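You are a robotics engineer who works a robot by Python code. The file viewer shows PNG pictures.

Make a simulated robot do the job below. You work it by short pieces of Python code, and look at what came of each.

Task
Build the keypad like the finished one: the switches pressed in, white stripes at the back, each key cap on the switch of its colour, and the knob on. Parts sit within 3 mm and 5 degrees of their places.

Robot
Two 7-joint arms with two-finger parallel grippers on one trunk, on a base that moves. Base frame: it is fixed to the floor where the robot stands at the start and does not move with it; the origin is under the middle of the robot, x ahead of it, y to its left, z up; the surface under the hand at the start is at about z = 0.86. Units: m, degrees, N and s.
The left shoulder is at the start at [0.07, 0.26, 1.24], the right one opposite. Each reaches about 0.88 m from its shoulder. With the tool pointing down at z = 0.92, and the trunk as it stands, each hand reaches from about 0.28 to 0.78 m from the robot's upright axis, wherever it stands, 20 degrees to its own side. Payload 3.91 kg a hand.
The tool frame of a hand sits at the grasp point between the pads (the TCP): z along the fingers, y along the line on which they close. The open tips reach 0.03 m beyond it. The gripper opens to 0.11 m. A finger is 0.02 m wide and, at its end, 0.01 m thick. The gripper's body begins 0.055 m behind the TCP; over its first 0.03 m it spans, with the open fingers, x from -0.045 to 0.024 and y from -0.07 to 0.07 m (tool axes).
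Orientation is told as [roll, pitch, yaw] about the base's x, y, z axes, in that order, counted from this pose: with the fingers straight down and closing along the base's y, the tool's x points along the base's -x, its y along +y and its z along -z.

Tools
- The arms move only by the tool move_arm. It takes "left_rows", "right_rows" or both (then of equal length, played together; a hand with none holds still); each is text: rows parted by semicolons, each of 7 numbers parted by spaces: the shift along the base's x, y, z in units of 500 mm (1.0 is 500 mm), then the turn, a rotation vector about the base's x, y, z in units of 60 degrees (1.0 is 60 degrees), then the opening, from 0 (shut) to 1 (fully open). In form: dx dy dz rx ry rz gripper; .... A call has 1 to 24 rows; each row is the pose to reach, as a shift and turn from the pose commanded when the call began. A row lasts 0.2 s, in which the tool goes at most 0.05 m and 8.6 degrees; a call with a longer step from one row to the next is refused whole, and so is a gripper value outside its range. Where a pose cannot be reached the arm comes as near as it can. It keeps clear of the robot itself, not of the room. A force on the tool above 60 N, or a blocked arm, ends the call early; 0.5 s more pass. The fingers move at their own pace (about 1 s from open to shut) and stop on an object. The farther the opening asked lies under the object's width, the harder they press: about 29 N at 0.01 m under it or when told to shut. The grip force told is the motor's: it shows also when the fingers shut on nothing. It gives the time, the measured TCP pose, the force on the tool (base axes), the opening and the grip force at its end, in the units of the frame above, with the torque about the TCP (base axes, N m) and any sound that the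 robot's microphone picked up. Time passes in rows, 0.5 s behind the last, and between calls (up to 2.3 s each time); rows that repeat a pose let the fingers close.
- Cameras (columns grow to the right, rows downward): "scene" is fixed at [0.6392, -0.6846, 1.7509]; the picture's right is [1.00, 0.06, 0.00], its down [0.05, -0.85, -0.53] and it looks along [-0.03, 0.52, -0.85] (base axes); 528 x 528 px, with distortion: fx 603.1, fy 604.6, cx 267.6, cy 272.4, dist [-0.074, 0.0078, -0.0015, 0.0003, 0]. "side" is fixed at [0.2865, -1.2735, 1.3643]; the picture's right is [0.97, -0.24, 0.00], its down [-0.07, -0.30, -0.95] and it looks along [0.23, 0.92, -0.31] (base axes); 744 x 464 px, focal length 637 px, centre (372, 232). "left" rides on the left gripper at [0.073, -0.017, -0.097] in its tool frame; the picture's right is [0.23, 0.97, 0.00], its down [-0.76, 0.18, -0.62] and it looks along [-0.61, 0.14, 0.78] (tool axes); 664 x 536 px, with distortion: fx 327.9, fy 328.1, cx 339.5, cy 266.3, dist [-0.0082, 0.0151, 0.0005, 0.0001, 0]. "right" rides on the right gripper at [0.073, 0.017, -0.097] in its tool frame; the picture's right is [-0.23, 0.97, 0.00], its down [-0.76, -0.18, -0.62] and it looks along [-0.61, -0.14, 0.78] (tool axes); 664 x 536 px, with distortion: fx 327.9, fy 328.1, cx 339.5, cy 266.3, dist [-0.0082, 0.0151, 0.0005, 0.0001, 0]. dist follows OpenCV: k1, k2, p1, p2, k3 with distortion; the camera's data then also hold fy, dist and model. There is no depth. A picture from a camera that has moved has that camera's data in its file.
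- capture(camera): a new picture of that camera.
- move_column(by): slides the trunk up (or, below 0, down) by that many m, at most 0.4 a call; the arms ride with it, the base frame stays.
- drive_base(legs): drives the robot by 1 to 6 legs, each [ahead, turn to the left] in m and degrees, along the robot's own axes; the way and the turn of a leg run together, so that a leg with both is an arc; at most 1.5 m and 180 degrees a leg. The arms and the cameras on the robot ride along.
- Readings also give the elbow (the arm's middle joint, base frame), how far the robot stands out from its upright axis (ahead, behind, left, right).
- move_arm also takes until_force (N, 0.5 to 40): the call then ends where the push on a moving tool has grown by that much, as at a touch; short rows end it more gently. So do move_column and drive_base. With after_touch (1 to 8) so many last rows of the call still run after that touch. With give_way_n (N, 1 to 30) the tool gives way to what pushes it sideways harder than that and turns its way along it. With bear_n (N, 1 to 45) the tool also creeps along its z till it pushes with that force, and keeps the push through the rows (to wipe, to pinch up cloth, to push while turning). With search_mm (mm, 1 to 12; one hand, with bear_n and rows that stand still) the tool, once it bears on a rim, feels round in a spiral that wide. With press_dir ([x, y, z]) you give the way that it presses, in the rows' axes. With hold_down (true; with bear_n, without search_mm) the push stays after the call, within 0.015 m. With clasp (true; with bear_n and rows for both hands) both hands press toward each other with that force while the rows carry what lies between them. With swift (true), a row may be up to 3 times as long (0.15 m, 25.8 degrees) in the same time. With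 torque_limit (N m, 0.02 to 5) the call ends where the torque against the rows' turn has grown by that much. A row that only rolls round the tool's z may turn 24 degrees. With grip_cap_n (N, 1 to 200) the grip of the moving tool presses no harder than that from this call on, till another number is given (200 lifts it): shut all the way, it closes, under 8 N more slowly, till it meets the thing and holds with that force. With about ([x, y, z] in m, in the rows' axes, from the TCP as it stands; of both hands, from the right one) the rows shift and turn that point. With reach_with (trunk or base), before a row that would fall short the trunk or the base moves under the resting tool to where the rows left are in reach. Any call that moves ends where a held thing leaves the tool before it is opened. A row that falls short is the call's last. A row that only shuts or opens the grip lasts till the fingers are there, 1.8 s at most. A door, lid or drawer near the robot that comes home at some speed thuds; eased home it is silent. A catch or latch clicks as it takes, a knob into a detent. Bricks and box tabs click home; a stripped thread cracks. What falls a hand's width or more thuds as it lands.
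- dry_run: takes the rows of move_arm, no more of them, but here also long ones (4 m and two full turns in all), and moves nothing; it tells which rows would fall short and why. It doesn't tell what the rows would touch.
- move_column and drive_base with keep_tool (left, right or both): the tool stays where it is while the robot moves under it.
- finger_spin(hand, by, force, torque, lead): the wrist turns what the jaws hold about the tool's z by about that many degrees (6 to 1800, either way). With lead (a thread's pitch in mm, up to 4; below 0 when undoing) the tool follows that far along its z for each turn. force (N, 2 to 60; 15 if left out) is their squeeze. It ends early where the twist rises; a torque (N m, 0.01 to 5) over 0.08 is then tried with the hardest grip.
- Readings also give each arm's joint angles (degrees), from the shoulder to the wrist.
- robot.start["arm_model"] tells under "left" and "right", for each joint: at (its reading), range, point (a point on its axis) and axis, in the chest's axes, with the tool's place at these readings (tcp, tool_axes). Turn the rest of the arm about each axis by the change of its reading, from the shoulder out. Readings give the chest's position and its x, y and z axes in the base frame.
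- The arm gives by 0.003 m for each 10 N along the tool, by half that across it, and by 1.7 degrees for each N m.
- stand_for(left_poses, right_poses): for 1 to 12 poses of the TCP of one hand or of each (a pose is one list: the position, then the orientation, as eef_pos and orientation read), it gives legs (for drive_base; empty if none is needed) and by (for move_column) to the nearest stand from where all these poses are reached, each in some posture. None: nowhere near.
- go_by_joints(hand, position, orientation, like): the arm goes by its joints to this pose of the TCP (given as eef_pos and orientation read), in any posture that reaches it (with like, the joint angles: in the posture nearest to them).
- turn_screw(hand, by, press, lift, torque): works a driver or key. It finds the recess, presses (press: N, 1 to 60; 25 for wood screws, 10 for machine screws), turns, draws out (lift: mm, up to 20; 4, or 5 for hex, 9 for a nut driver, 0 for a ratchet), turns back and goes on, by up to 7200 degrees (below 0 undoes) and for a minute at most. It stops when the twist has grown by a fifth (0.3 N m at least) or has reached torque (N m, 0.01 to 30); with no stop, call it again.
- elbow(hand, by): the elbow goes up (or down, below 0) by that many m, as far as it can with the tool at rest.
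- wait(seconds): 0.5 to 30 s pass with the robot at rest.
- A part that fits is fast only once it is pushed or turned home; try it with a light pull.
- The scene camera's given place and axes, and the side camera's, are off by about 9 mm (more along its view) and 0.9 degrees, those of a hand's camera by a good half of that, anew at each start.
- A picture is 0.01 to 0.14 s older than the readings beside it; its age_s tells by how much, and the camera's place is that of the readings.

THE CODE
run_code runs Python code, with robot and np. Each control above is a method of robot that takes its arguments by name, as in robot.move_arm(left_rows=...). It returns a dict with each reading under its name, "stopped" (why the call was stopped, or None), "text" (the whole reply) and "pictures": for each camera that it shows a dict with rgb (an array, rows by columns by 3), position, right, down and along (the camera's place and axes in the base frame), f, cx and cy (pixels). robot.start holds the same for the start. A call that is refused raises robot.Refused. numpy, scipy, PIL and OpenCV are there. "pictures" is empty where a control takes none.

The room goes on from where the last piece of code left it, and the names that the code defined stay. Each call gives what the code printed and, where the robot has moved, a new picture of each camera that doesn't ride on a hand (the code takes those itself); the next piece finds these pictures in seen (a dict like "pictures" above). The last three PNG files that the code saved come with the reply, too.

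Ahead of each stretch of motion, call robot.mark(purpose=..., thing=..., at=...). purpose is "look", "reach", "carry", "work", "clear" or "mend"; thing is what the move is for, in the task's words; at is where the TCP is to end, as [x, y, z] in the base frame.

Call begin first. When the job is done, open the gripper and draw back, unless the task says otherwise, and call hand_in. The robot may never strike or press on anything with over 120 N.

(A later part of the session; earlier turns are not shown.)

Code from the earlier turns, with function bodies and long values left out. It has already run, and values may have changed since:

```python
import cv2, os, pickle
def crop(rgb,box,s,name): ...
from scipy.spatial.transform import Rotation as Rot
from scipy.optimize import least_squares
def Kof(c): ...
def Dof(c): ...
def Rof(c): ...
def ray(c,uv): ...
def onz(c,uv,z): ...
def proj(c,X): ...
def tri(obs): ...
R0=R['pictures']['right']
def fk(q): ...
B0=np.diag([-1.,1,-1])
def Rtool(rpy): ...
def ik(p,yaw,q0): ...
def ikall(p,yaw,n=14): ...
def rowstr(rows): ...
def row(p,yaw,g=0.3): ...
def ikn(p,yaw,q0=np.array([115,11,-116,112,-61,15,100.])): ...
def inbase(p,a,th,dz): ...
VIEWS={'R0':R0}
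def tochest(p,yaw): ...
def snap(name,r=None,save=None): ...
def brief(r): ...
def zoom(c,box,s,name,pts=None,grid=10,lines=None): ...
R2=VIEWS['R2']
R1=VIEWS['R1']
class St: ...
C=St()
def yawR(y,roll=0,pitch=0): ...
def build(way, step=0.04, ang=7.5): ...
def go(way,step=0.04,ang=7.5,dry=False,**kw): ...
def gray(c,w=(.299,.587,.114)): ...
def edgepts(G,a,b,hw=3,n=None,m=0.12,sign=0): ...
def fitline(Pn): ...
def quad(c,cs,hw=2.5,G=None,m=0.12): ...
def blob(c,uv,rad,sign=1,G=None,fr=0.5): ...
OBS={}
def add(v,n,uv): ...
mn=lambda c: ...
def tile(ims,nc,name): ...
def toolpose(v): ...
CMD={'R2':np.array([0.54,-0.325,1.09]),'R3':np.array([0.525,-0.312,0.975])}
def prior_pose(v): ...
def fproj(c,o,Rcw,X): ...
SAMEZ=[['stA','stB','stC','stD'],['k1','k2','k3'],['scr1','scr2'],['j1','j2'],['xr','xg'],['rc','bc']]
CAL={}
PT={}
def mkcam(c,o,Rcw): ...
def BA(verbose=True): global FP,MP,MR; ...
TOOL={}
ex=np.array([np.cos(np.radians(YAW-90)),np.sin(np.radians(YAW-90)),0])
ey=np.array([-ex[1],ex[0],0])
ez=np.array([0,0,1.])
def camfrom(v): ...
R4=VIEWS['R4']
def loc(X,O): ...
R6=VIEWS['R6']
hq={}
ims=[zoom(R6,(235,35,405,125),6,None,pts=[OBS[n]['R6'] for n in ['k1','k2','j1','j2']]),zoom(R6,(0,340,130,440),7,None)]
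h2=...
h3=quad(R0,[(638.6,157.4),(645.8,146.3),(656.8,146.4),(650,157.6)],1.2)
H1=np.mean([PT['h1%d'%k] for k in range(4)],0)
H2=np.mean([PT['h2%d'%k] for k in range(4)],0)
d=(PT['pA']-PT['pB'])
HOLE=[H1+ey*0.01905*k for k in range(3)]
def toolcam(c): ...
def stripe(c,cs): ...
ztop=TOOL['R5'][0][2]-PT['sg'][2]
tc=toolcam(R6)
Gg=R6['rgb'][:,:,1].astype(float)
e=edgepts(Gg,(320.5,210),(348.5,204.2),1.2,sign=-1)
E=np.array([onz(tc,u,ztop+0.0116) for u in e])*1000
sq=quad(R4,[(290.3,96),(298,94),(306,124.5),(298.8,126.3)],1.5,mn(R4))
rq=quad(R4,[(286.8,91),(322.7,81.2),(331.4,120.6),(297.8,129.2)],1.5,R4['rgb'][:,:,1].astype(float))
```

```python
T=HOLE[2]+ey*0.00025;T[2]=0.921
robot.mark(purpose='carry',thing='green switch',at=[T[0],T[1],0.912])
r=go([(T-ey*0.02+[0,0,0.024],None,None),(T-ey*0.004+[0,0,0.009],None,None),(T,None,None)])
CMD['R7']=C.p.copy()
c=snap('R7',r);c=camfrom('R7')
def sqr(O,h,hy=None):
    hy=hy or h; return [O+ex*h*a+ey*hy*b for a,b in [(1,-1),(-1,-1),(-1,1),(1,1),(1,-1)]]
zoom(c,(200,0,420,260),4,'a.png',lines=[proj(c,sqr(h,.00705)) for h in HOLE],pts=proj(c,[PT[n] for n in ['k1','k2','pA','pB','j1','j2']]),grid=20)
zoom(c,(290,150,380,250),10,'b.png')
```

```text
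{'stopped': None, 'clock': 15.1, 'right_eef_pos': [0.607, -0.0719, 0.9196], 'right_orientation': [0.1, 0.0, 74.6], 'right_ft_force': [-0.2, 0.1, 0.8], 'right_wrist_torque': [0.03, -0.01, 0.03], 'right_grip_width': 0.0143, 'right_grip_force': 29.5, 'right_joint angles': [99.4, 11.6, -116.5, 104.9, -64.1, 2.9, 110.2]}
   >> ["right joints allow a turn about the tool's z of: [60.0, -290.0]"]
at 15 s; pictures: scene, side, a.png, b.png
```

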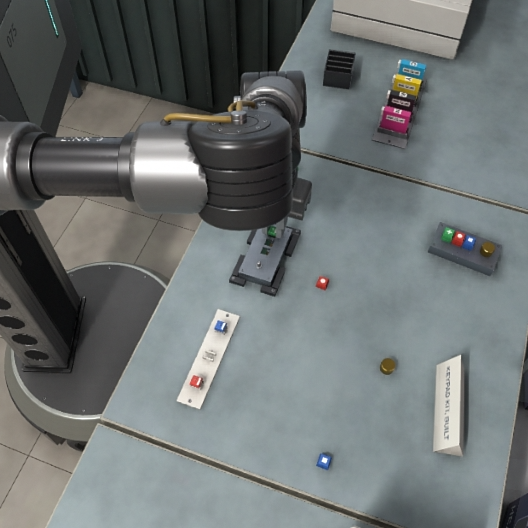

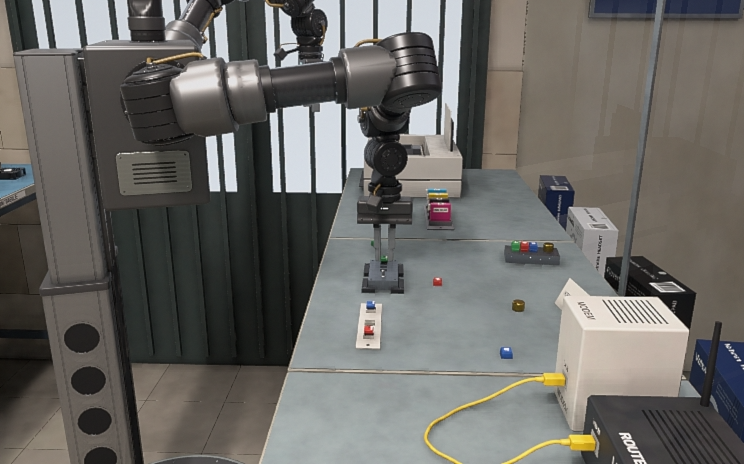

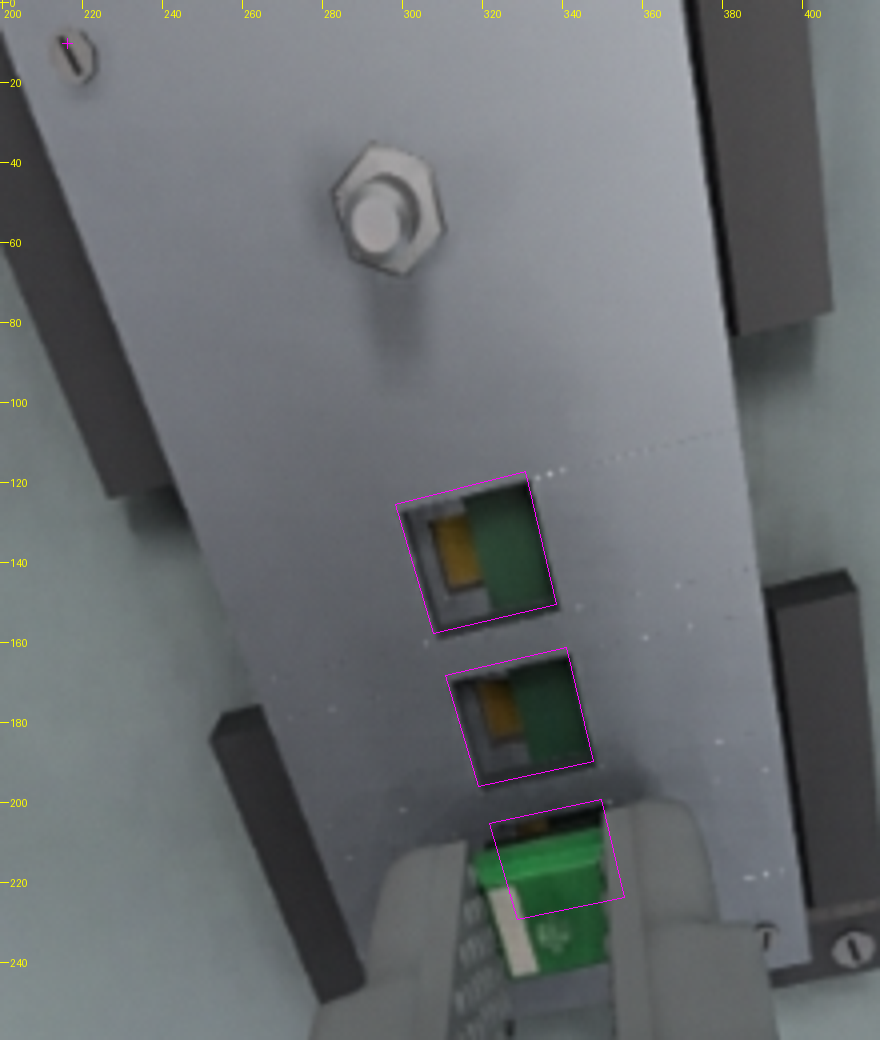

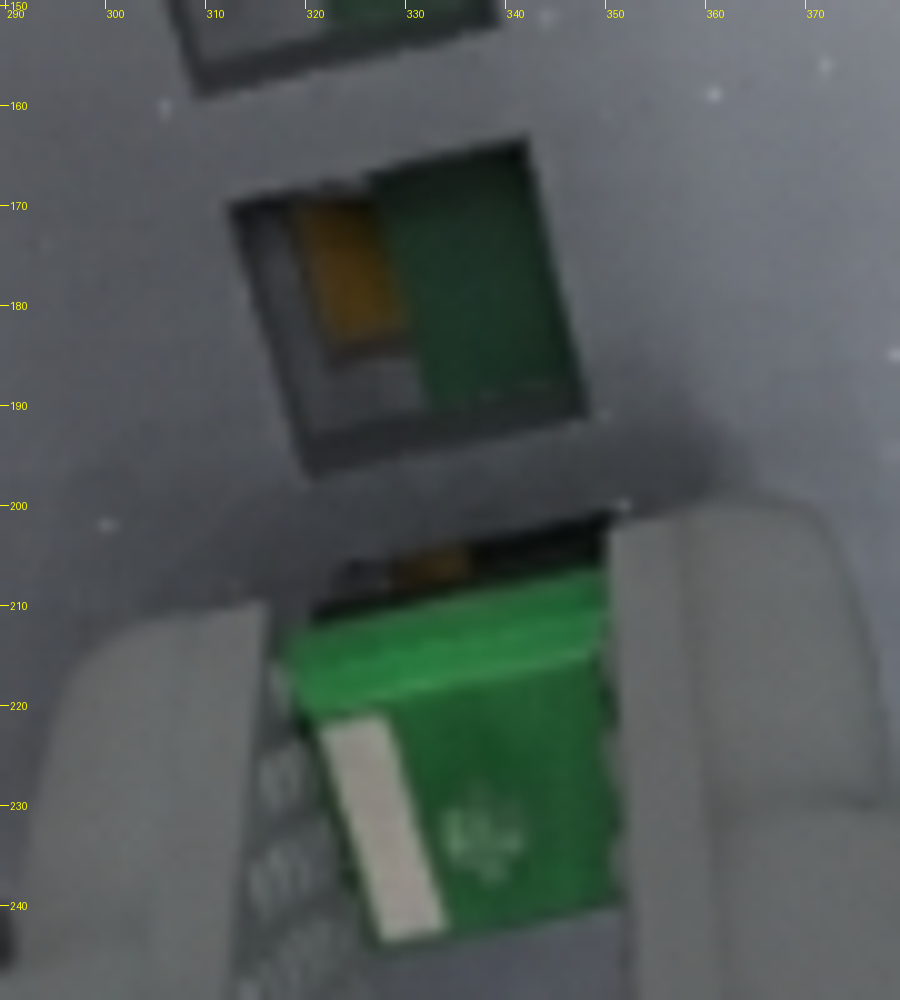

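```python
R7=VIEWS['R7']
q1_=quad(R7,[(299.7,127.2),(331.6,119.2),(339.4,151.6),(309,159.3)],1.3);q2_=quad(R7,[(312,169.8),(342,162.8),(348.6,191),(320.3,197.5)],1.3)
print(q1_.round(2).tolist(),q2_.round(2).tolist())
for k in range(4): add('R7','h1%d'%k,q1_[k]);add('R7','h2%d'%k,q2_[k])
add('R7','k2',blob(R7,(217.3,13),7.5,-1,fr=0.3));add('R7','j4',blob(R7,(412.7,236.7),6.5,1,fr=0.4));add('R6','j4',blob(R6,(407.8,258.6),5,1,fr=0.4))
add('R7','sh',(293.4,55.7));add('R6','sh',(326.2,147));add('R2','sh',(377.3,285));add('R1','sh',(602,29.3))
print(proj(CAL['R7'],PT['rc']));u=blob(R7,proj(CAL['R7'],PT['rc'])[0],11,1,mn(R7));add('R7','rc',u);print(u,OBS['k2']['R7'])
SAMEZ[3].append('j4');OBS['h20'].pop('R2');OBS['k1'].pop('S0');OBS['pB'].pop('R0')
BA(False)
H1=np.mean([PT['h1%d'%k] for k in range(4)],0);H2=np.mean([PT['h2%d'%k] for k in range(4)],0);ZP=H1[2]
print(H1,H2,loc(H2,H1),[loc(PT['h1%d'%k],H1).tolist() for k in range(4)],[loc(PT['h2%d'%k],H2).tolist() for k in range(4)])
print('shaft',PT['sh'],loc(PT['sh'],H1))
HOLE=[(H1+H2)/2+ey*0.01905*(k-.5) for k in range(3)]
for v in ['R5','R6','R7']: print(v,TOOL[v][0],(TOOL[v][0]-CMD[v])*1000,(Rot.from_matrix(TOOL[v][1]@B0)).as_euler('xyz',degrees=True))
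p,Rt=TOOL['R7'];print('hole3 in tool',Rt.T@(HOLE[2]-p)*1000)
ztop=TOOL['R5'][0][2]-PT['sg'][2];tc=toolcam(R7);print(ztop)
sq=quad(R7,[(321.4,221.8),(328,220.6),(334,242.6),(327.8,243.6)],1.5,mn(R7));print('stripe',np.mean([onz(tc,u,ztop)*1000 for u in sq],0))
e=edgepts(R7['rgb'][:,:,1].astype(float),(319,213.3),(349,206.8),1.5,sign=1);E=np.array([onz(tc,u,ztop+0.0066) for u in e])*1000;print('flange front',E.mean(0))
print(PT['sg'],PT['xg'],PT['sr'],PT['xr'],PT['sb'])
```

```text
[[299.47, 127.37], [332.07, 119.46], [339.64, 152.42], [308.81, 159.54]] [[312.01, 170.08], [342.03, 163.05], [348.65, 191.34], [319.89, 197.34]]
[[ 82.9057 148.8631]]
[ 85.4746 150.1709] [219.4408  14.1717]
mount [ 5.64  1.57 -9.38 -0.35  0.51 -0.13] sd [0.45 0.27 1.15 0.08 0.08 0.07] finger [ 9.73  0.88 30.32 -0.01] cost 32.9
[ 0.5955 -0.108   0.8812] [ 0.6006 -0.0897  0.8812] [ 0.03 19.07 -0.02] [[7.08, -7.05, 0.04], [-7.08, -6.98, 0.04], [-7.06, 6.98, -0.08], [7.06, 7.05, 0.0]] [[7.14, -7.04, -0.02], [-7.1, -6.98, 0.05], [-7.02, 7.04, -0.03], [6.98, 6.98, -0.01]]
shaft [ 0.5868 -0.1397  0.8933] [ -0.03 -32.86  12.05]
R5 [ 0.521  -0.3031  0.9044] [-0.1716 -0.6854 -0.4025] [ 0.1095  0.1227 74.5894]
R6 [ 0.5938 -0.1144  0.9578] [ 0.045  -0.48   -0.1815] [ 0.1067  0.038  74.5596]
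R7 [ 0.6064 -0.0722  0.9203] [ 0.7408 -0.5173 -0.6541] [ 0.0291  0.0379 74.5869]
hole3 in tool [-0.7505  0.8875 39.1442]
0.023955515492403157
stripe [ 0.169  -4.6397 23.9555]
flange front [ 7.8215 -0.0333 30.5555]
[ 0.5256 -0.3044  0.8804] [ 0.521  -0.3028  0.8829] [ 0.5122 -0.3527  0.8805] [ 0.5077 -0.3513  0.8828] [ 0.5391 -0.2556  0.8805]
at 15 s; pictures: none, as the robot has not moved
```

```python
robot.mark(purpose='work',thing='green switch',at=[T[0],T[1],0.912])
T2=C.p+ey*0.00087-ex*0.00085
r=go([(T2-ez*0.001,None,None),(T2-ez*0.003,None,None),(T2-ez*0.0115,None,None,5)],until_force=6)
c=snap('R8',r);c=camfrom('R8')
zoom(c,(290,150,380,250),10,'b.png',lines=[proj(c,sqr(h,.00705)) for h in HOLE[:2]])
```

```text
{'stopped': "stopped in row 6 (right hand): the force on the tool changed by as much as was asked; the commanded pose now lies on the row's line, as far along as the tool got", 'clock': 16.9, 'right_eef_pos': [0.6054, -0.0715, 0.9142], 'right_orientation': [0.0, 0.1, 74.5], 'right_ft_force': [-0.6, -0.8, -3.2], 'right_wrist_torque': [0.09, -0.01, 0.03], 'right_grip_width': 0.0143, 'right_grip_force': 28.2, 'right_joint angles': [98.6, 11.5, -116.5, 104.6, -63.9, 2.2, 110.0]}
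   >> ["right joints allow a turn about the tool's z of: [60.0, -290.0]", 'heard: snap', "stopped in row 6 (right hand): the force on the tool changed by as much as was asked; the commanded pose now lies on the row's line, as far along as the tool got"]
at 17 s; pictures: scene, side, b.png
```

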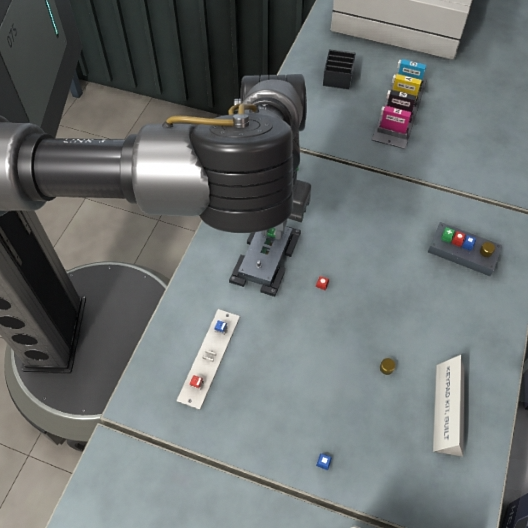

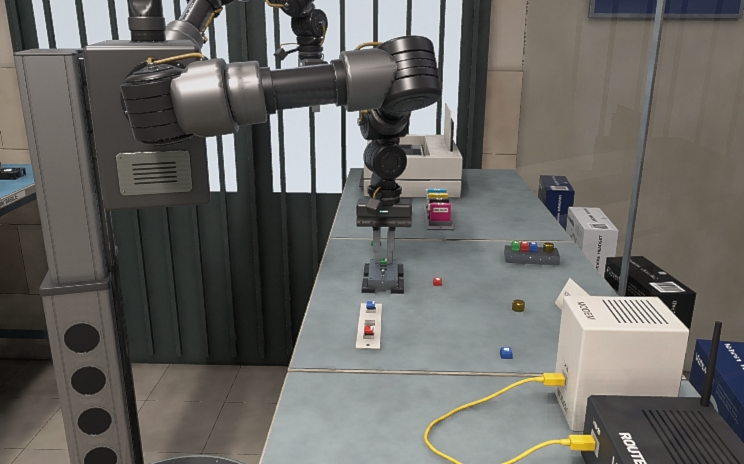

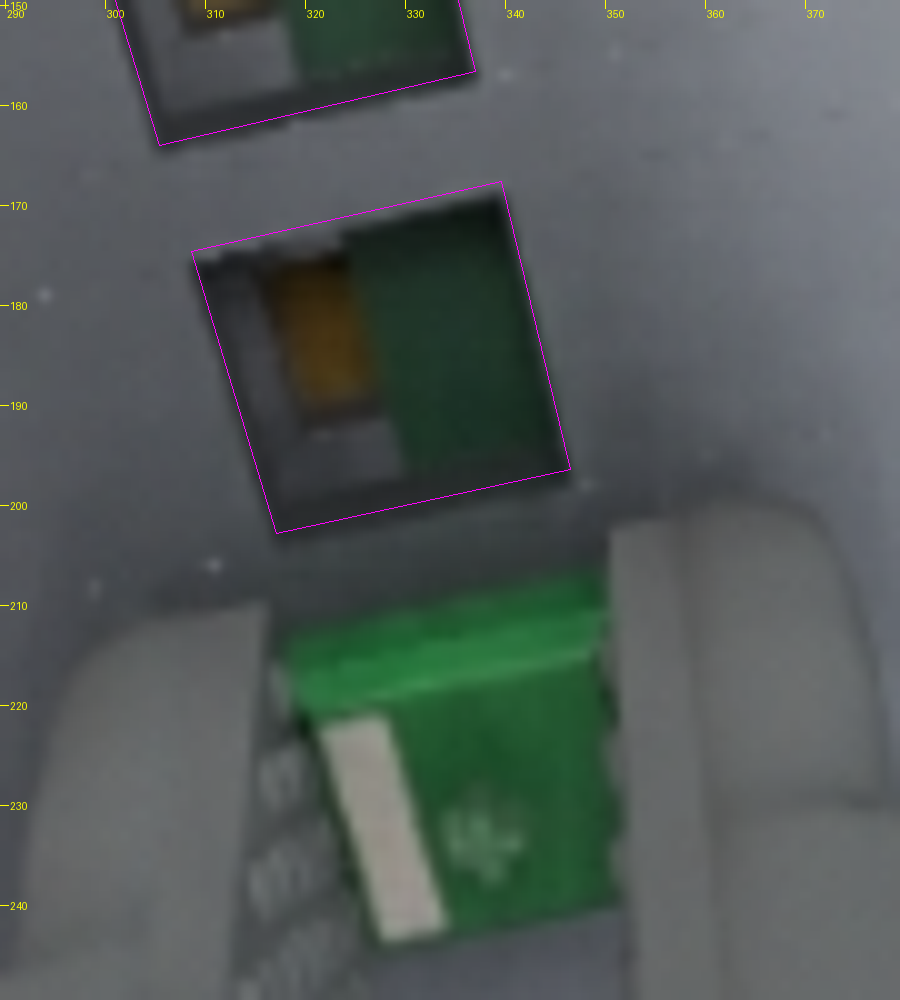

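```python
def fitpose(v,segs,pts=(),hw=2.0,verbose=True,G=None):
    c=VIEWS[v];p0_,R0_,sp=prior_pose(v);x=np.zeros(6);G=gray(c) if G is None else G
    def pose(x): return p0_+x[:3]*1e-3,Rot.from_rotvec(x[3:],degrees=True).as_matrix()@R0_
    def pj(x,X): p,Rt=pose(x);return fproj(c,p+Rt@MP,Rt@MR,np.array(X))
    for it,h in enumerate([hw+1,hw,1.2]):
        data=[]
        for sg in segs:
            a,b=sg[:2];ua,ub=pj(x,[a,b]);E=edgepts(G,ua,ub,h,n=10,m=0.15,sign=sg[2] if len(sg)>2 else 0)
            if len(E): data.append((a,b,E))
        def res(x):
            out=[x[:3]/max(sp*2,1.0),x[3:]/0.07]
            for a,b,E in data:
                ua,ub=pj(x,[a,b]);t=(ub-ua)/np.linalg.norm(ub-ua);out.append((E-ua)@[-t[1],t[0]]/0.4)
            for X,u in pts: out.append((pj(x,[X])[0]-u)/0.3)
            return np.concatenate(out)
        s=least_squares(res,x,loss='cauchy');x=s.x
    p,Rt=pose(x);TOOL[v]=(p,Rt);CAL[v]=mkcam(c,p+Rt@MP,Rt@MR)
    sd=np.sqrt(np.diag(np.linalg.inv(s.jac.T@s.jac)))
    if verbose: print(v,'tool',p,'d',x.round(2),'sd',sd[:3].round(2),'med res',np.median(np.abs(s.fun[6:]))*0.4)
    return p,Rt
def holesegs(h):
    q=sqr(h,.00705);return [(q[i],q[i+1],-1) for i in range(4)]
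def plate(x,y): return H1+ex*x*1e-3+ey*y*1e-3
print(loc(PT['pA'],H1),loc(PT['pB'],H1))
xa,xb=loc(PT['pA'],H1)[0],loc(PT['pB'],H1)[0]
def sidesegs(y0=-45,y1=10): 
    ys=np.arange(y0,y1+1,11.);return [(plate(xa,a),plate(xa,b)) for a,b in zip(ys,ys[1:]) if b<-12]+[(plate(xb,a),plate(xb,b)) for a,b in zip(ys,ys[1:]) if b<-12]
p,Rt=fitpose('R7',holesegs(HOLE[0])+holesegs(HOLE[1])+sidesegs());print(loc(p,HOLE[2]))
p,Rt=fitpose('R8',holesegs(HOLE[0])+holesegs(HOLE[1])+sidesegs());print(loc(p,HOLE[2]))
c=VIEWS['R8'];cc=CAL['R8']
sq=quad(c,[(321.4,221.8),(328,220.6),(334,242.6),(327.8,243.6)],1.5,mn(c));print(sq.mean(0),'stripe',np.mean([onz(tc,u,ztop)*1000 for u in sq],0))
for h in (6,6.6,7,8,9): print(h,loc(onz(cc,sq.mean(0),ZP+h*1e-3),HOLE[2]))
zoom(seen['side'],(355,240,415,300),14,'a.png')
```

```text
[ 28.83 -55.58  -0.02] [-29.15 -55.45  -0.03]
R7 tool [ 0.6065 -0.0722  0.92  ] d [ 0.08 -0.27 -0.19  0.02  0.01 -0.05] sd [0.07 0.08 0.15] med res 0.06765930362360267
[ 0.98 -0.63 38.78]
R8 tool [ 0.6058 -0.0713  0.9122] d [ 0.22  0.2  -1.98 -0.02  0.01 -0.01] sd [0.06 0.07 0.14] med res 0.0849808647079336
[ 0.08  0.03 30.99]
[327.9227 232.2982] stripe [ 0.1732 -4.6404 23.9555]
6 [4.87 0.3  6.01]
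6.6 [ 4.76 -0.06  6.61]
7 [ 4.69 -0.3   7.01]
8 [ 4.51 -0.9   8.01]
9 [ 4.34 -1.5   9.01]
at 17 s; pictures: a.png
```

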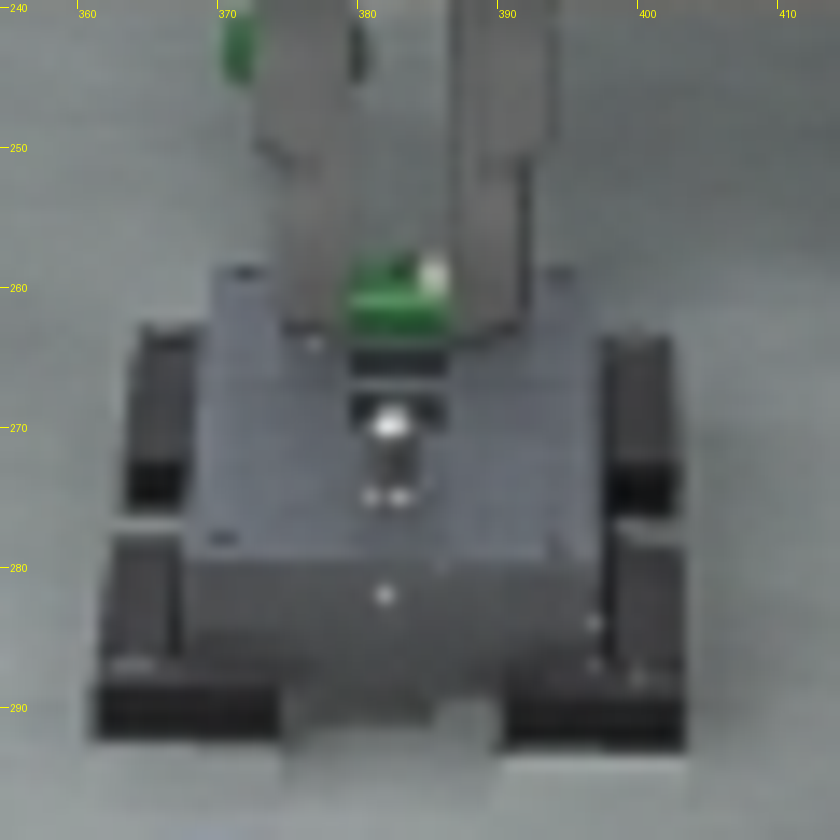

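```python
r=go([(C.p-ez*0.005,None,None,3)],until_force=14)
c=snap('R9',r)
p,Rt=fitpose('R9',holesegs(HOLE[0])+holesegs(HOLE[1])+sidesegs());print(loc(p,HOLE[2]))
sq=quad(c,[(321.4,221.8),(328,220.6),(334,242.6),(327.8,243.6)],1.5,mn(c));print(sq.mean(0),loc(onz(CAL['R9'],sq.mean(0),ZP+.0066),HOLE[2]))
zoom(c,(290,150,380,250),10,'b.png')
```

```text
{'stopped': None, 'clock': 17.7, 'right_eef_pos': [0.6048, -0.0703, 0.9127], 'right_orientation': [0.0, 0.3, 74.5], 'right_ft_force': [0.3, 0.0, 3.9], 'right_wrist_torque': [-0.03, -0.01, 0.04], 'right_grip_width': 0.0143, 'right_grip_force': 28.9, 'right_joint angles': [98.4, 11.4, -116.6, 104.3, -64.0, 2.1, 109.9]}
   >> ["right joints allow a turn about the tool's z of: [60.0, -290.0]", 'heard: pop']
R9 tool [ 0.6057 -0.071   0.9125] d [ 0.51 -0.75  0.    0.06  0.01 -0.07] sd [0.07 0.12 0.21] med res 0.07748934317707712
[-0.07  0.27 31.33]
[327.9275 232.2908] [4.7  0.35 6.61]
at 18 s; pictures: scene, side, b.png
```

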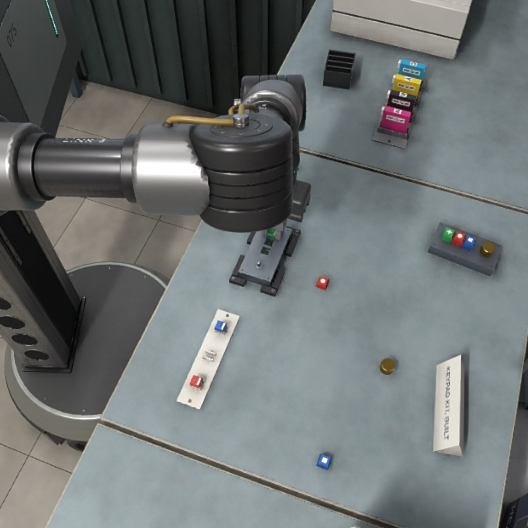

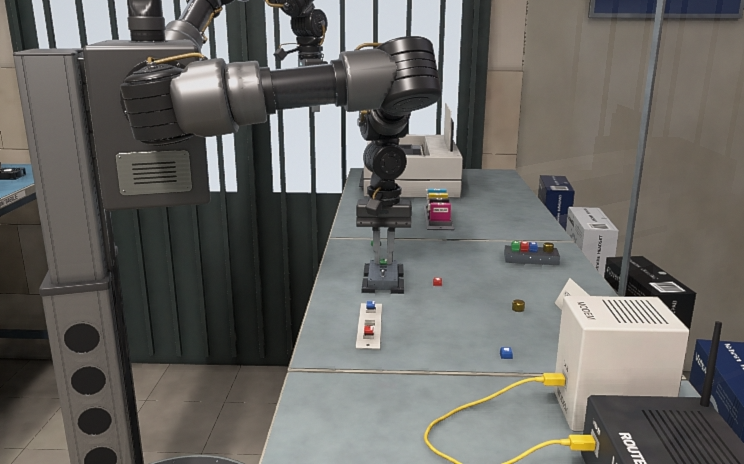

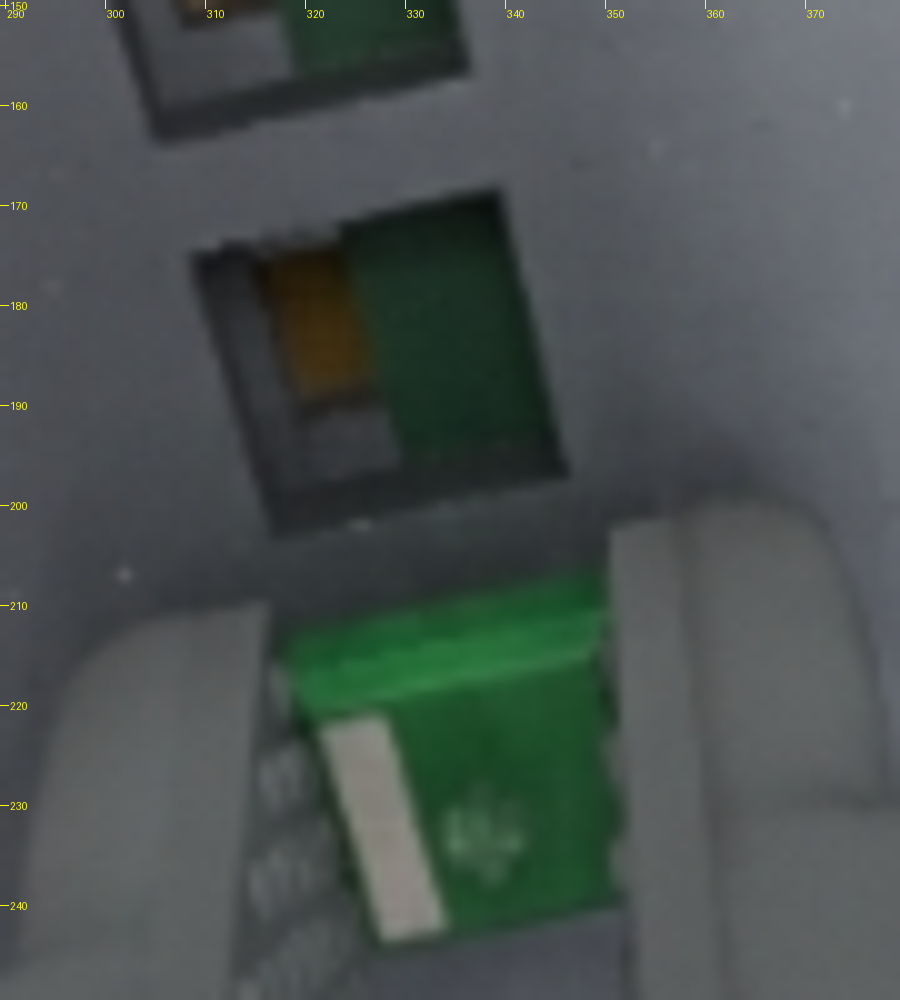

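```python
robot.mark(purpose='mend',thing='green switch',at=[T[0],T[1],0.911])
r=go([(C.p-ez*0.003,None,None,2)])
c=snap('R10',r)
p,Rt=fitpose('R10',holesegs(HOLE[0])+holesegs(HOLE[1])+sidesegs());print(loc(p,HOLE[2]))
sq=quad(c,[(321.4,221.8),(328,220.6),(334,242.6),(327.8,243.6)],1.5,mn(c));print(sq.mean(0),loc(onz(CAL['R10'],sq.mean(0),ZP+.0066),HOLE[2]))
zoom(c,(290,150,380,250),10,'b.png')
```

```text
{'stopped': None, 'clock': 18.3, 'right_eef_pos': [0.6064, -0.0702, 0.9122], 'right_orientation': [0.0, -0.1, 74.6], 'right_ft_force': [1.7, -2.7, 10.5], 'right_wrist_torque': [0.0, 0.08, -0.03], 'right_grip_width': 0.0143, 'right_grip_force': 28.9, 'right_joint angles': [98.3, 11.4, -116.6, 104.3, -63.9, 1.9, 109.9]}
   >> ["right joints allow a turn about the tool's z of: [60.0, -290.0]", 'heard: snap']
R10 tool [ 0.6058 -0.0713  0.9118] d [-0.46 -1.04 -0.37  0.03  0.01 -0.1 ] sd [0.07 0.08 0.15] med res 0.08258321807617036
[ 0.11  0.03 30.56]
[327.9155 232.3065] [ 4.74 -0.28  6.61]
at 18 s; pictures: scene, side, b.png
```

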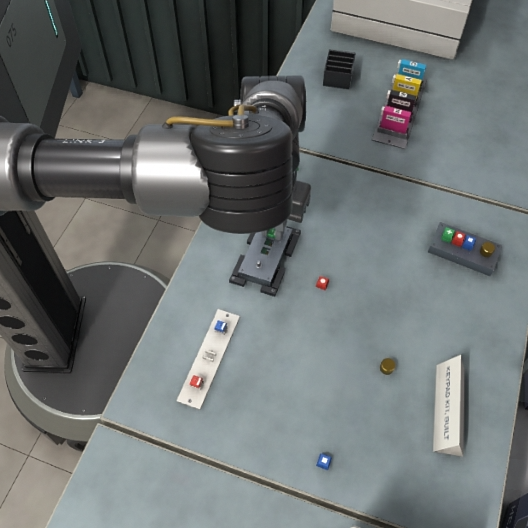

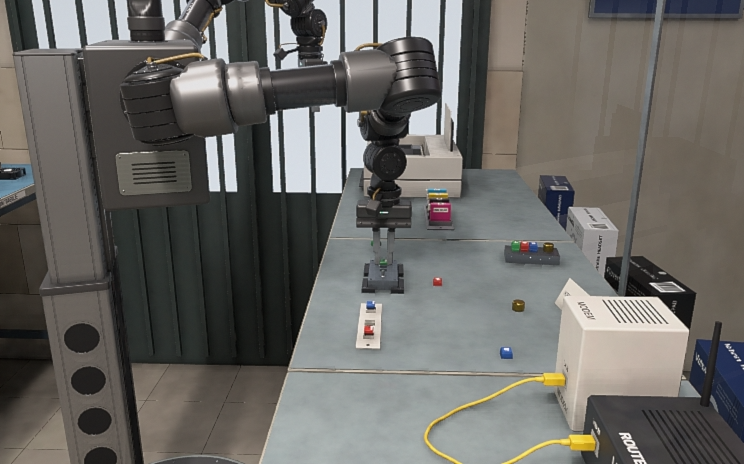

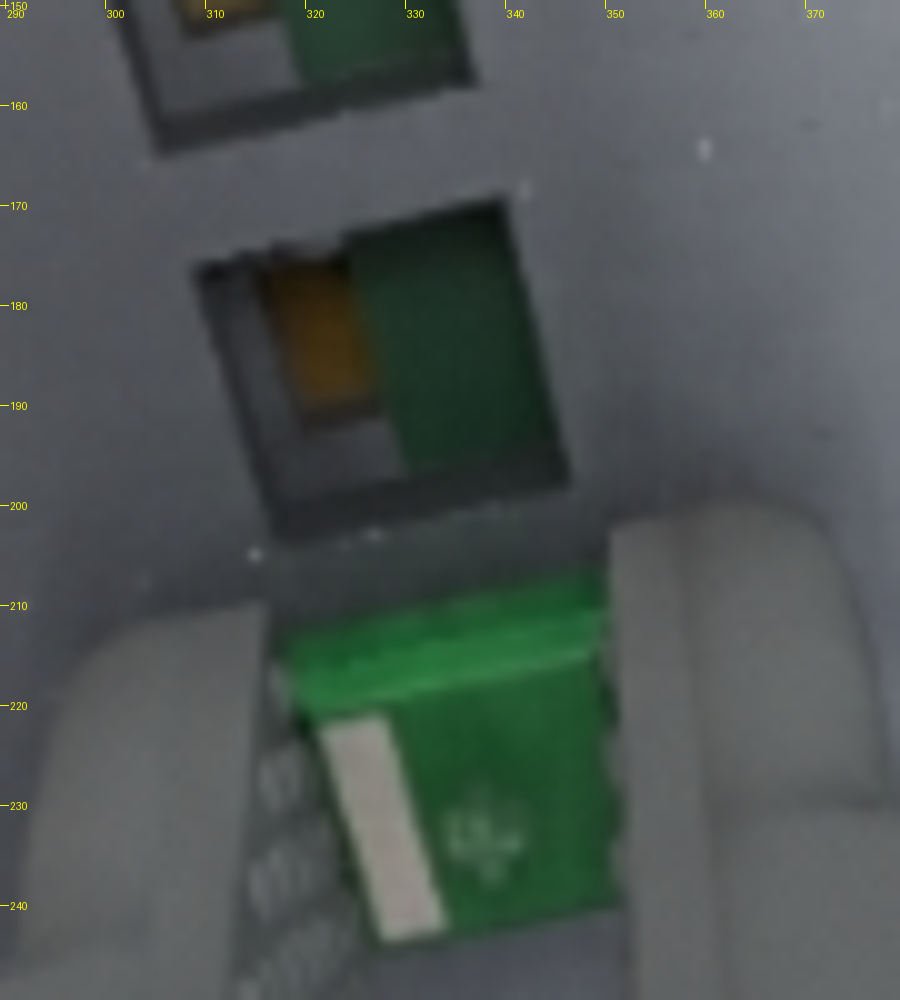

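```python
C.p=np.array([0.6054,-0.0707,0.9090])
robot.mark(purpose='clear',thing='green switch',at=[0.602,-0.083,0.945])
P_=C.p.copy()
r=go([(P_+ez*0.002,None,0.026),(P_+ez*0.002,None,0.028),(P_+ez*0.012,None,None),(P_+ez*0.036-ey*0.012,None,None)])
c=snap('R11',r)
p,Rt=fitpose('R11',holesegs(HOLE[0])+holesegs(HOLE[1])+sidesegs());print(loc(p,HOLE[2]),(p-C.p)*1000)
def box(O,h,z0,z1):
    a=sqr(O+ez*z0,h);b=sqr(O+ez*z1,h);return [a,b]+[[a[i],b[i]] for i in range(4)]
zoom(c,(290,150,380,250),10,'b.png',pts=proj(CAL['R11'],[HOLE[2]+ez*0.009,HOLE[2]+ez*0.0066+ex*0.0047]+sqr(HOLE[2],.0078)[:2]))
```

```text
{'stopped': None, 'clock': 19.8, 'right_eef_pos': [0.6019, -0.083, 0.9428], 'right_orientation': [0.0, -0.1, 74.5], 'right_ft_force': [0.0, 0.1, 0.5], 'right_wrist_torque': [0.0, 0.01, 0.01], 'right_grip_width': 0.0286, 'right_grip_force': 0.1, 'right_joint angles': [101.7, 14.0, -114.6, 108.4, -65.9, 4.1, 111.3]}
   >> ["right joints allow a turn about the tool's z of: [60.0, -290.0]"]
R11 tool [ 0.6018 -0.0837  0.9432] d [-0.32 -0.64  0.36  0.01  0.   -0.05] sd [0.09 0.11 0.18] med res 0.09332618973071279
[ -0.42 -12.97  62.02] [-0.396  -1.4224 -1.7746]
at 20 s; pictures: scene, side, b.png
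```

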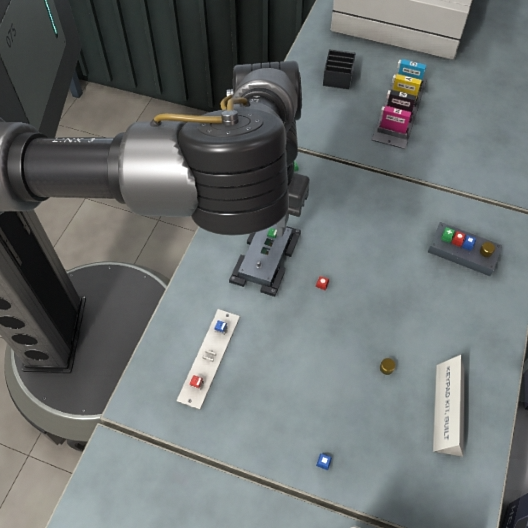

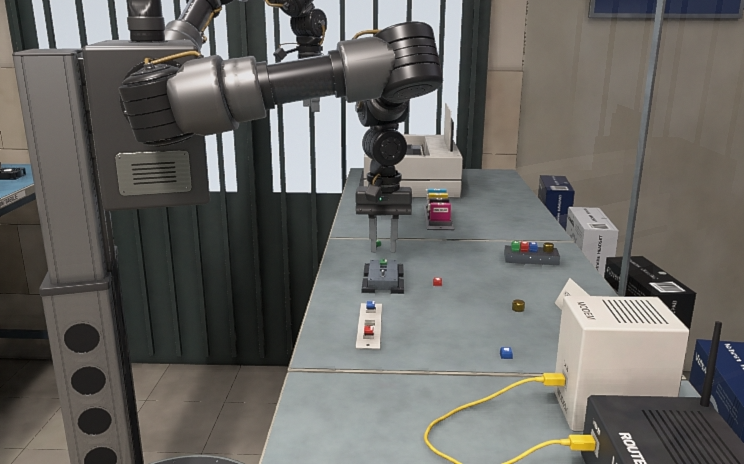

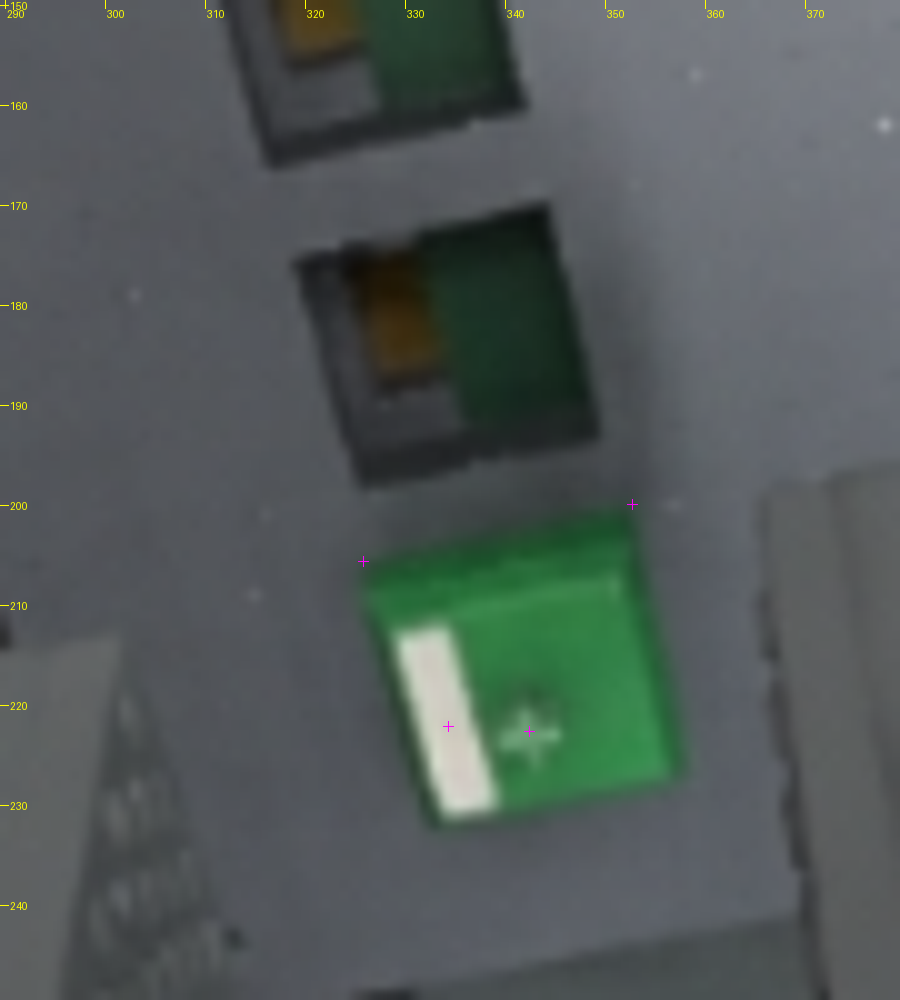

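```python
C.p=np.array([0.6018,-0.0832,0.9433])
XR=np.r_[PT['xr'][:2],0];XB=np.r_[(PT['sb']-(PT['sr']-PT['xr']))[:2],0]
robot.mark(purpose='reach',thing='red switch',at=[XR[0],XR[1],0.905])
r=go([(XR+ey*0.04+ez*0.94,None,0.028),(XR+ey*0.01+ez*0.929,None,None),(XR+ez*0.92,None,None)])
CMD['R12']=C.p.copy()
c=snap('R12',r)
def stripsegs(ts):
    A,B,Cc,D=[PT['st'+n] for n in 'ABCD'];out=[(A,B,1)]
    for t0,t1 in ts: out+=[(A+(D-A)*t1,A+(D-A)*t0,1),(B+(Cc-B)*t0,B+(Cc-B)*t1,1)]
    return out
cc=camfrom('R12');u=blob(c,proj(cc,PT['scr1'])[0],8,-1);print(u)
p,Rt=fitpose('R12',stripsegs([(0,.08),(.08,.16)]),[(PT['scr1'],u)]);print((p-C.p)*1000)
cc=CAL['R12']
zoom(c,(260,110,400,320),6,'b.png',pts=proj(cc,[PT[n] for n in ['xr','sr','scr1','stA','stB']]),lines=[proj(cc,sqr(XR+ez*(PT['sr'][2]-.0066),.0078))])
```

```text
{'stopped': None, 'clock': 22.1, 'right_eef_pos': [0.5084, -0.3503, 0.9206], 'right_orientation': [0.0, -0.1, 74.6], 'right_ft_force': [0.2, 0.8, 0.7], 'right_wrist_torque': [0.04, 0.04, -0.02], 'right_grip_width': 0.0286, 'right_grip_force': 0.0, 'right_joint angles': [106.0, 59.1, -126.7, 132.7, -67.4, -9.1, 87.5]}
   >> ["right joints allow a turn about the tool's z of: [80.0, -260.0]"]
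[324.4463 148.6057]
R12 tool [ 0.5077 -0.351   0.9196] d [-0.41 -0.19 -0.79 -0.    0.    0.  ] sd [0.1  0.12 0.3 ] med res 0.09458868491849358
[ 0.0008  0.3153 -0.4444]
at 22 s; pictures: scene, side, b.png
```

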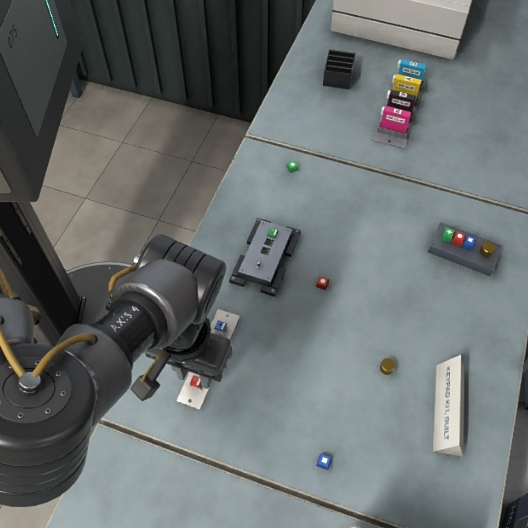

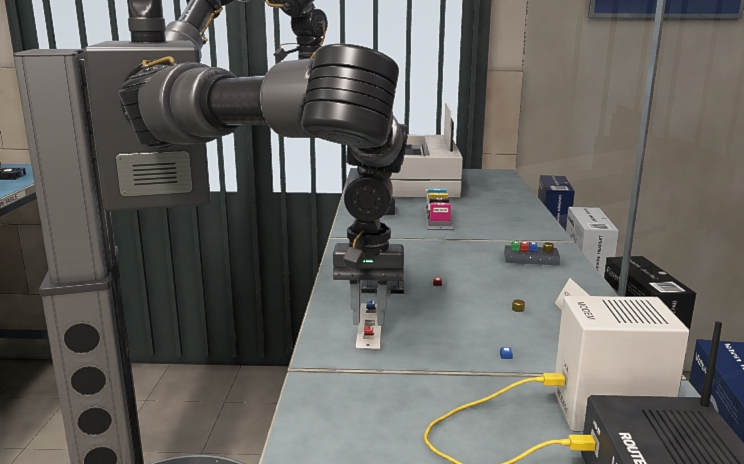

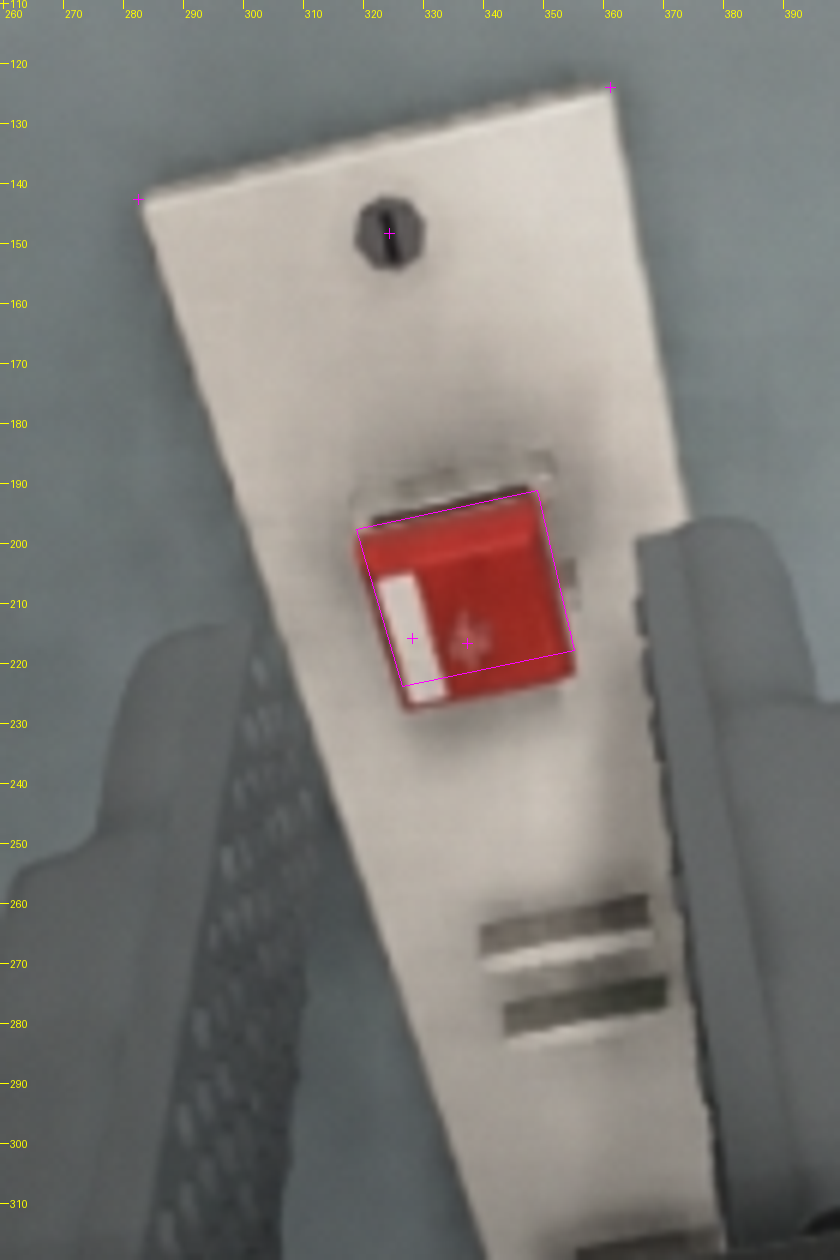

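```python
G0=C.p.copy();G0[1]-=0.0002;G0[2]=0.9051
r=go([(G0,None,0.024,2),(G0,None,0.0,1)])
c=snap('R13',r);cc=camfrom('R13');u=blob(c,proj(cc,PT['scr1'])[0],8.5,-1)
p,Rt=fitpose('R13',stripsegs([(0,.06),(.06,.12)]),[(PT['scr1'],u)]);ztop=p[2]-PT['sr'][2];print('ztop',ztop)
assert 0.013<r['right_grip_width']<0.016
def carry_switch(k,name):
    T=HOLE[k].copy();T[2]=0.921;G0=C.p.copy()
    robot.mark(purpose='carry',thing=name,at=[T[0],T[1],0.912])
    W=T-ey*0.026;W[2]=0.944
    r=go([(G0+ez*0.006,None,None),(G0+ez*0.02,None,None),(G0+ey*0.015+ez*0.037,None,None),(W,None,None),(T-ey*0.006+ez*0.011,None,None),(T,None,None)],step=0.045)
    return r
r=carry_switch(1,'red switch')
c=snap('R14',r)
p,Rt=fitpose('R14',holesegs(HOLE[0])+sidesegs(-45,10)+[(plate(-7,12),plate(7,12),1)]);print(loc(p,HOLE[1]),(p-C.p)*1000)
sq=quad(c,[(321.4,221.8),(328,220.6),(334,242.6),(327.8,243.6)],1.8,mn(c));print(sq.mean(0),'stripe',np.mean([onz(tc,u,ztop)*1000 for u in sq],0))
zoom(c,(290,150,380,250),10,'b.png',pts=sq,lines=[proj(CAL['R14'],sqr(h,.00705)) for h in HOLE[:2]])
```

```text
{'stopped': None, 'clock': 23.4, 'right_eef_pos': [0.5075, -0.3506, 0.9057], 'right_orientation': [0.0, 0.0, 74.6], 'right_ft_force': [0.2, 0.9, 0.0], 'right_wrist_torque': [-0.02, 0.02, -0.02], 'right_grip_width': 0.0145, 'right_grip_force': 29.3, 'right_joint angles': [103.4, 58.7, -126.9, 131.3, -66.0, -11.0, 86.4]}
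   >> ["right joints allow a turn about the tool's z of: [80.0, -250.0]"]
R13 tool [ 0.5081 -0.3511  0.9056] d [ 0.45 -0.34 -0.19 -0.    0.   -0.01] sd [0.08 0.1  0.25] med res 0.10310713399571148
ztop 0.025125711913059567
{'stopped': None, 'clock': 26.0, 'right_eef_pos': [0.6014, -0.0895, 0.9211], 'right_orientation': [0.1, 0.0, 74.6], 'right_ft_force': [0.7, -0.1, -0.8], 'right_wrist_torque': [0.01, 0.01, -0.04], 'right_grip_width': 0.0145, 'right_grip_force': 29.3, 'right_joint angles': [98.4, 14.7, -114.8, 107.6, -66.1, 1.1, 109.7]}
   >> ["right joints allow a turn about the tool's z of: [60.0, -290.0]"]
R14 tool [ 0.6013 -0.0895  0.9216] d [-0.18 -0.08  0.61  0.    0.   -0.17] sd [0.09 0.09 0.15] med res 0.0713383957351947
[ 0.59  0.31 40.38] [0.6535 0.1423 0.5771]
[327.7855 230.6574] stripe [ 0.3583 -4.6887 25.1257]
at 26 s; pictures: scene, side, b.png
```

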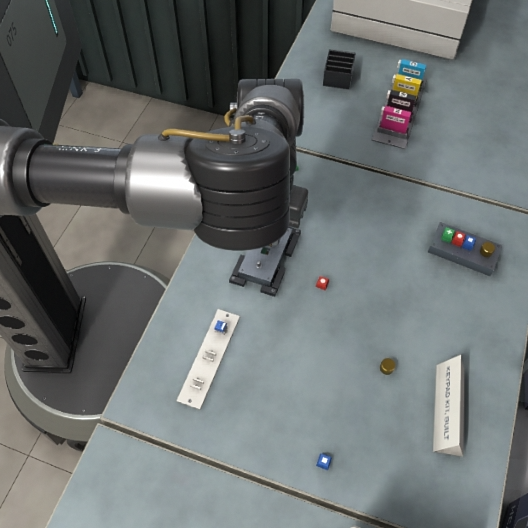

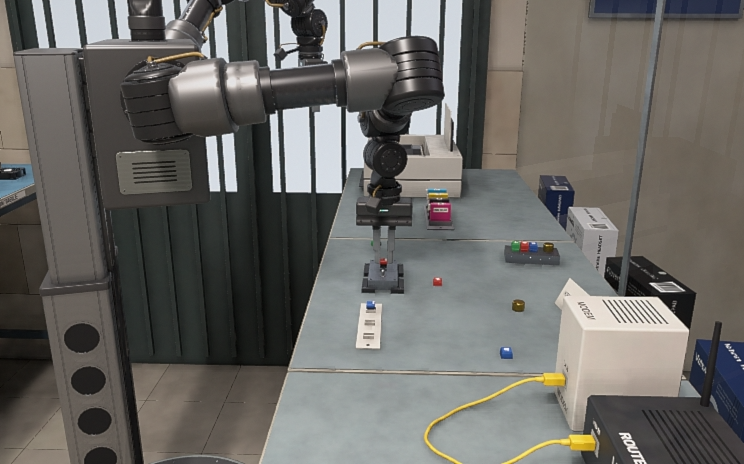

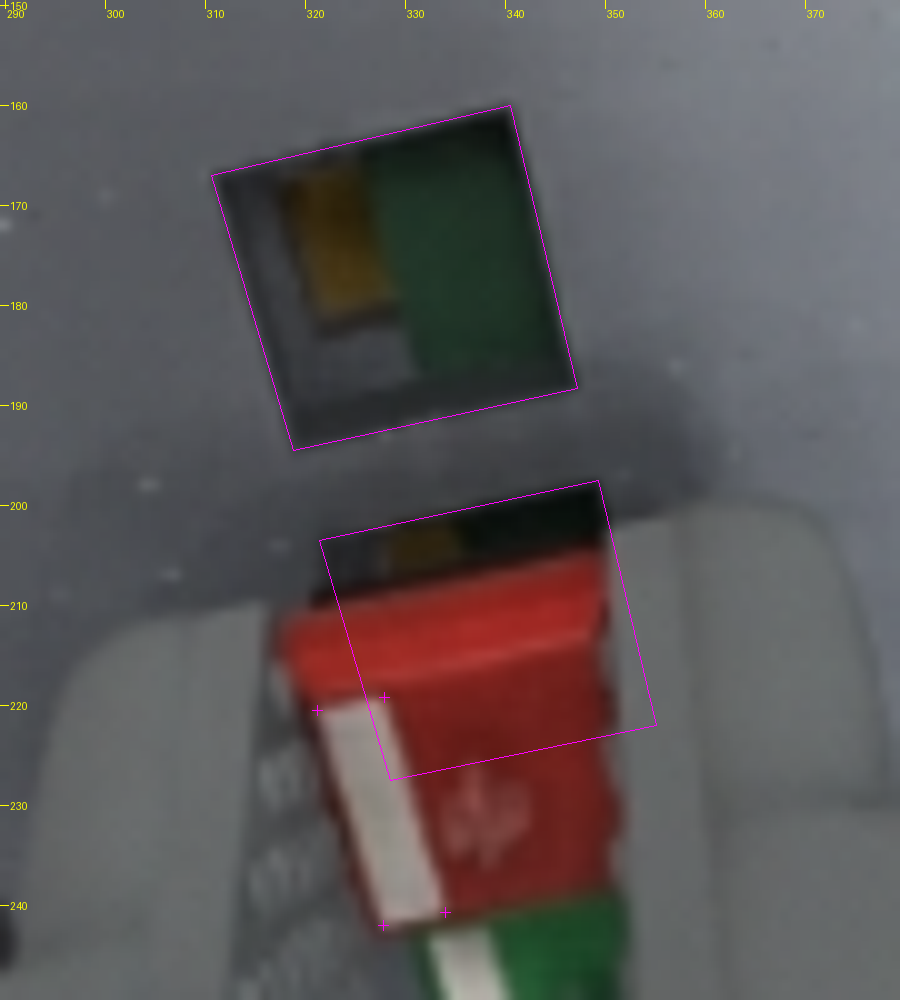

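```python
robot.mark(purpose='work',thing='red switch',at=[HOLE[1][0],HOLE[1][1],0.913])
T2=C.p-ex*0.0005-ey*0.0001
r=go([(T2-ez*0.002,None,None),(T2-ez*0.013,None,None,4)],until_force=18)
c=snap('R15',r)
p,Rt=fitpose('R15',holesegs(HOLE[0])+sidesegs());print(loc(p,HOLE[1]),(p-C.p)*1000)
sq=quad(c,sq,1.5,mn(c));print(sq.mean(0),loc(onz(CAL['R15'],sq.mean(0),ZP+.0066),HOLE[1]))
zoom(c,(290,150,380,250),10,'b.png')
```

```text
{'stopped': None, 'clock': 27.4, 'right_eef_pos': [0.6005, -0.0884, 0.9129], 'right_orientation': [-0.1, 0.0, 74.6], 'right_ft_force': [-0.8, -2.3, 10.3], 'right_wrist_torque': [-0.06, 0.07, -0.01], 'right_grip_width': 0.0145, 'right_grip_force': 29.3, 'right_joint angles': [97.3, 14.5, -115.2, 106.9, -65.8, 0.2, 109.2]}
   >> ["right joints allow a turn about the tool's z of: [60.0, -290.0]", 'heard: snap']
R15 tool [ 0.6008 -0.0892  0.9125] d [ 0.4  -0.56 -0.27  0.02  0.01 -0.19] sd [0.08 0.09 0.14] med res 0.08116575935764409
[ 0.05  0.49 31.32] [0.688  0.4236 4.5237]
[327.818  230.7735] [ 4.71 -0.21  6.61]
at 27 s; pictures: scene, side, b.png
```

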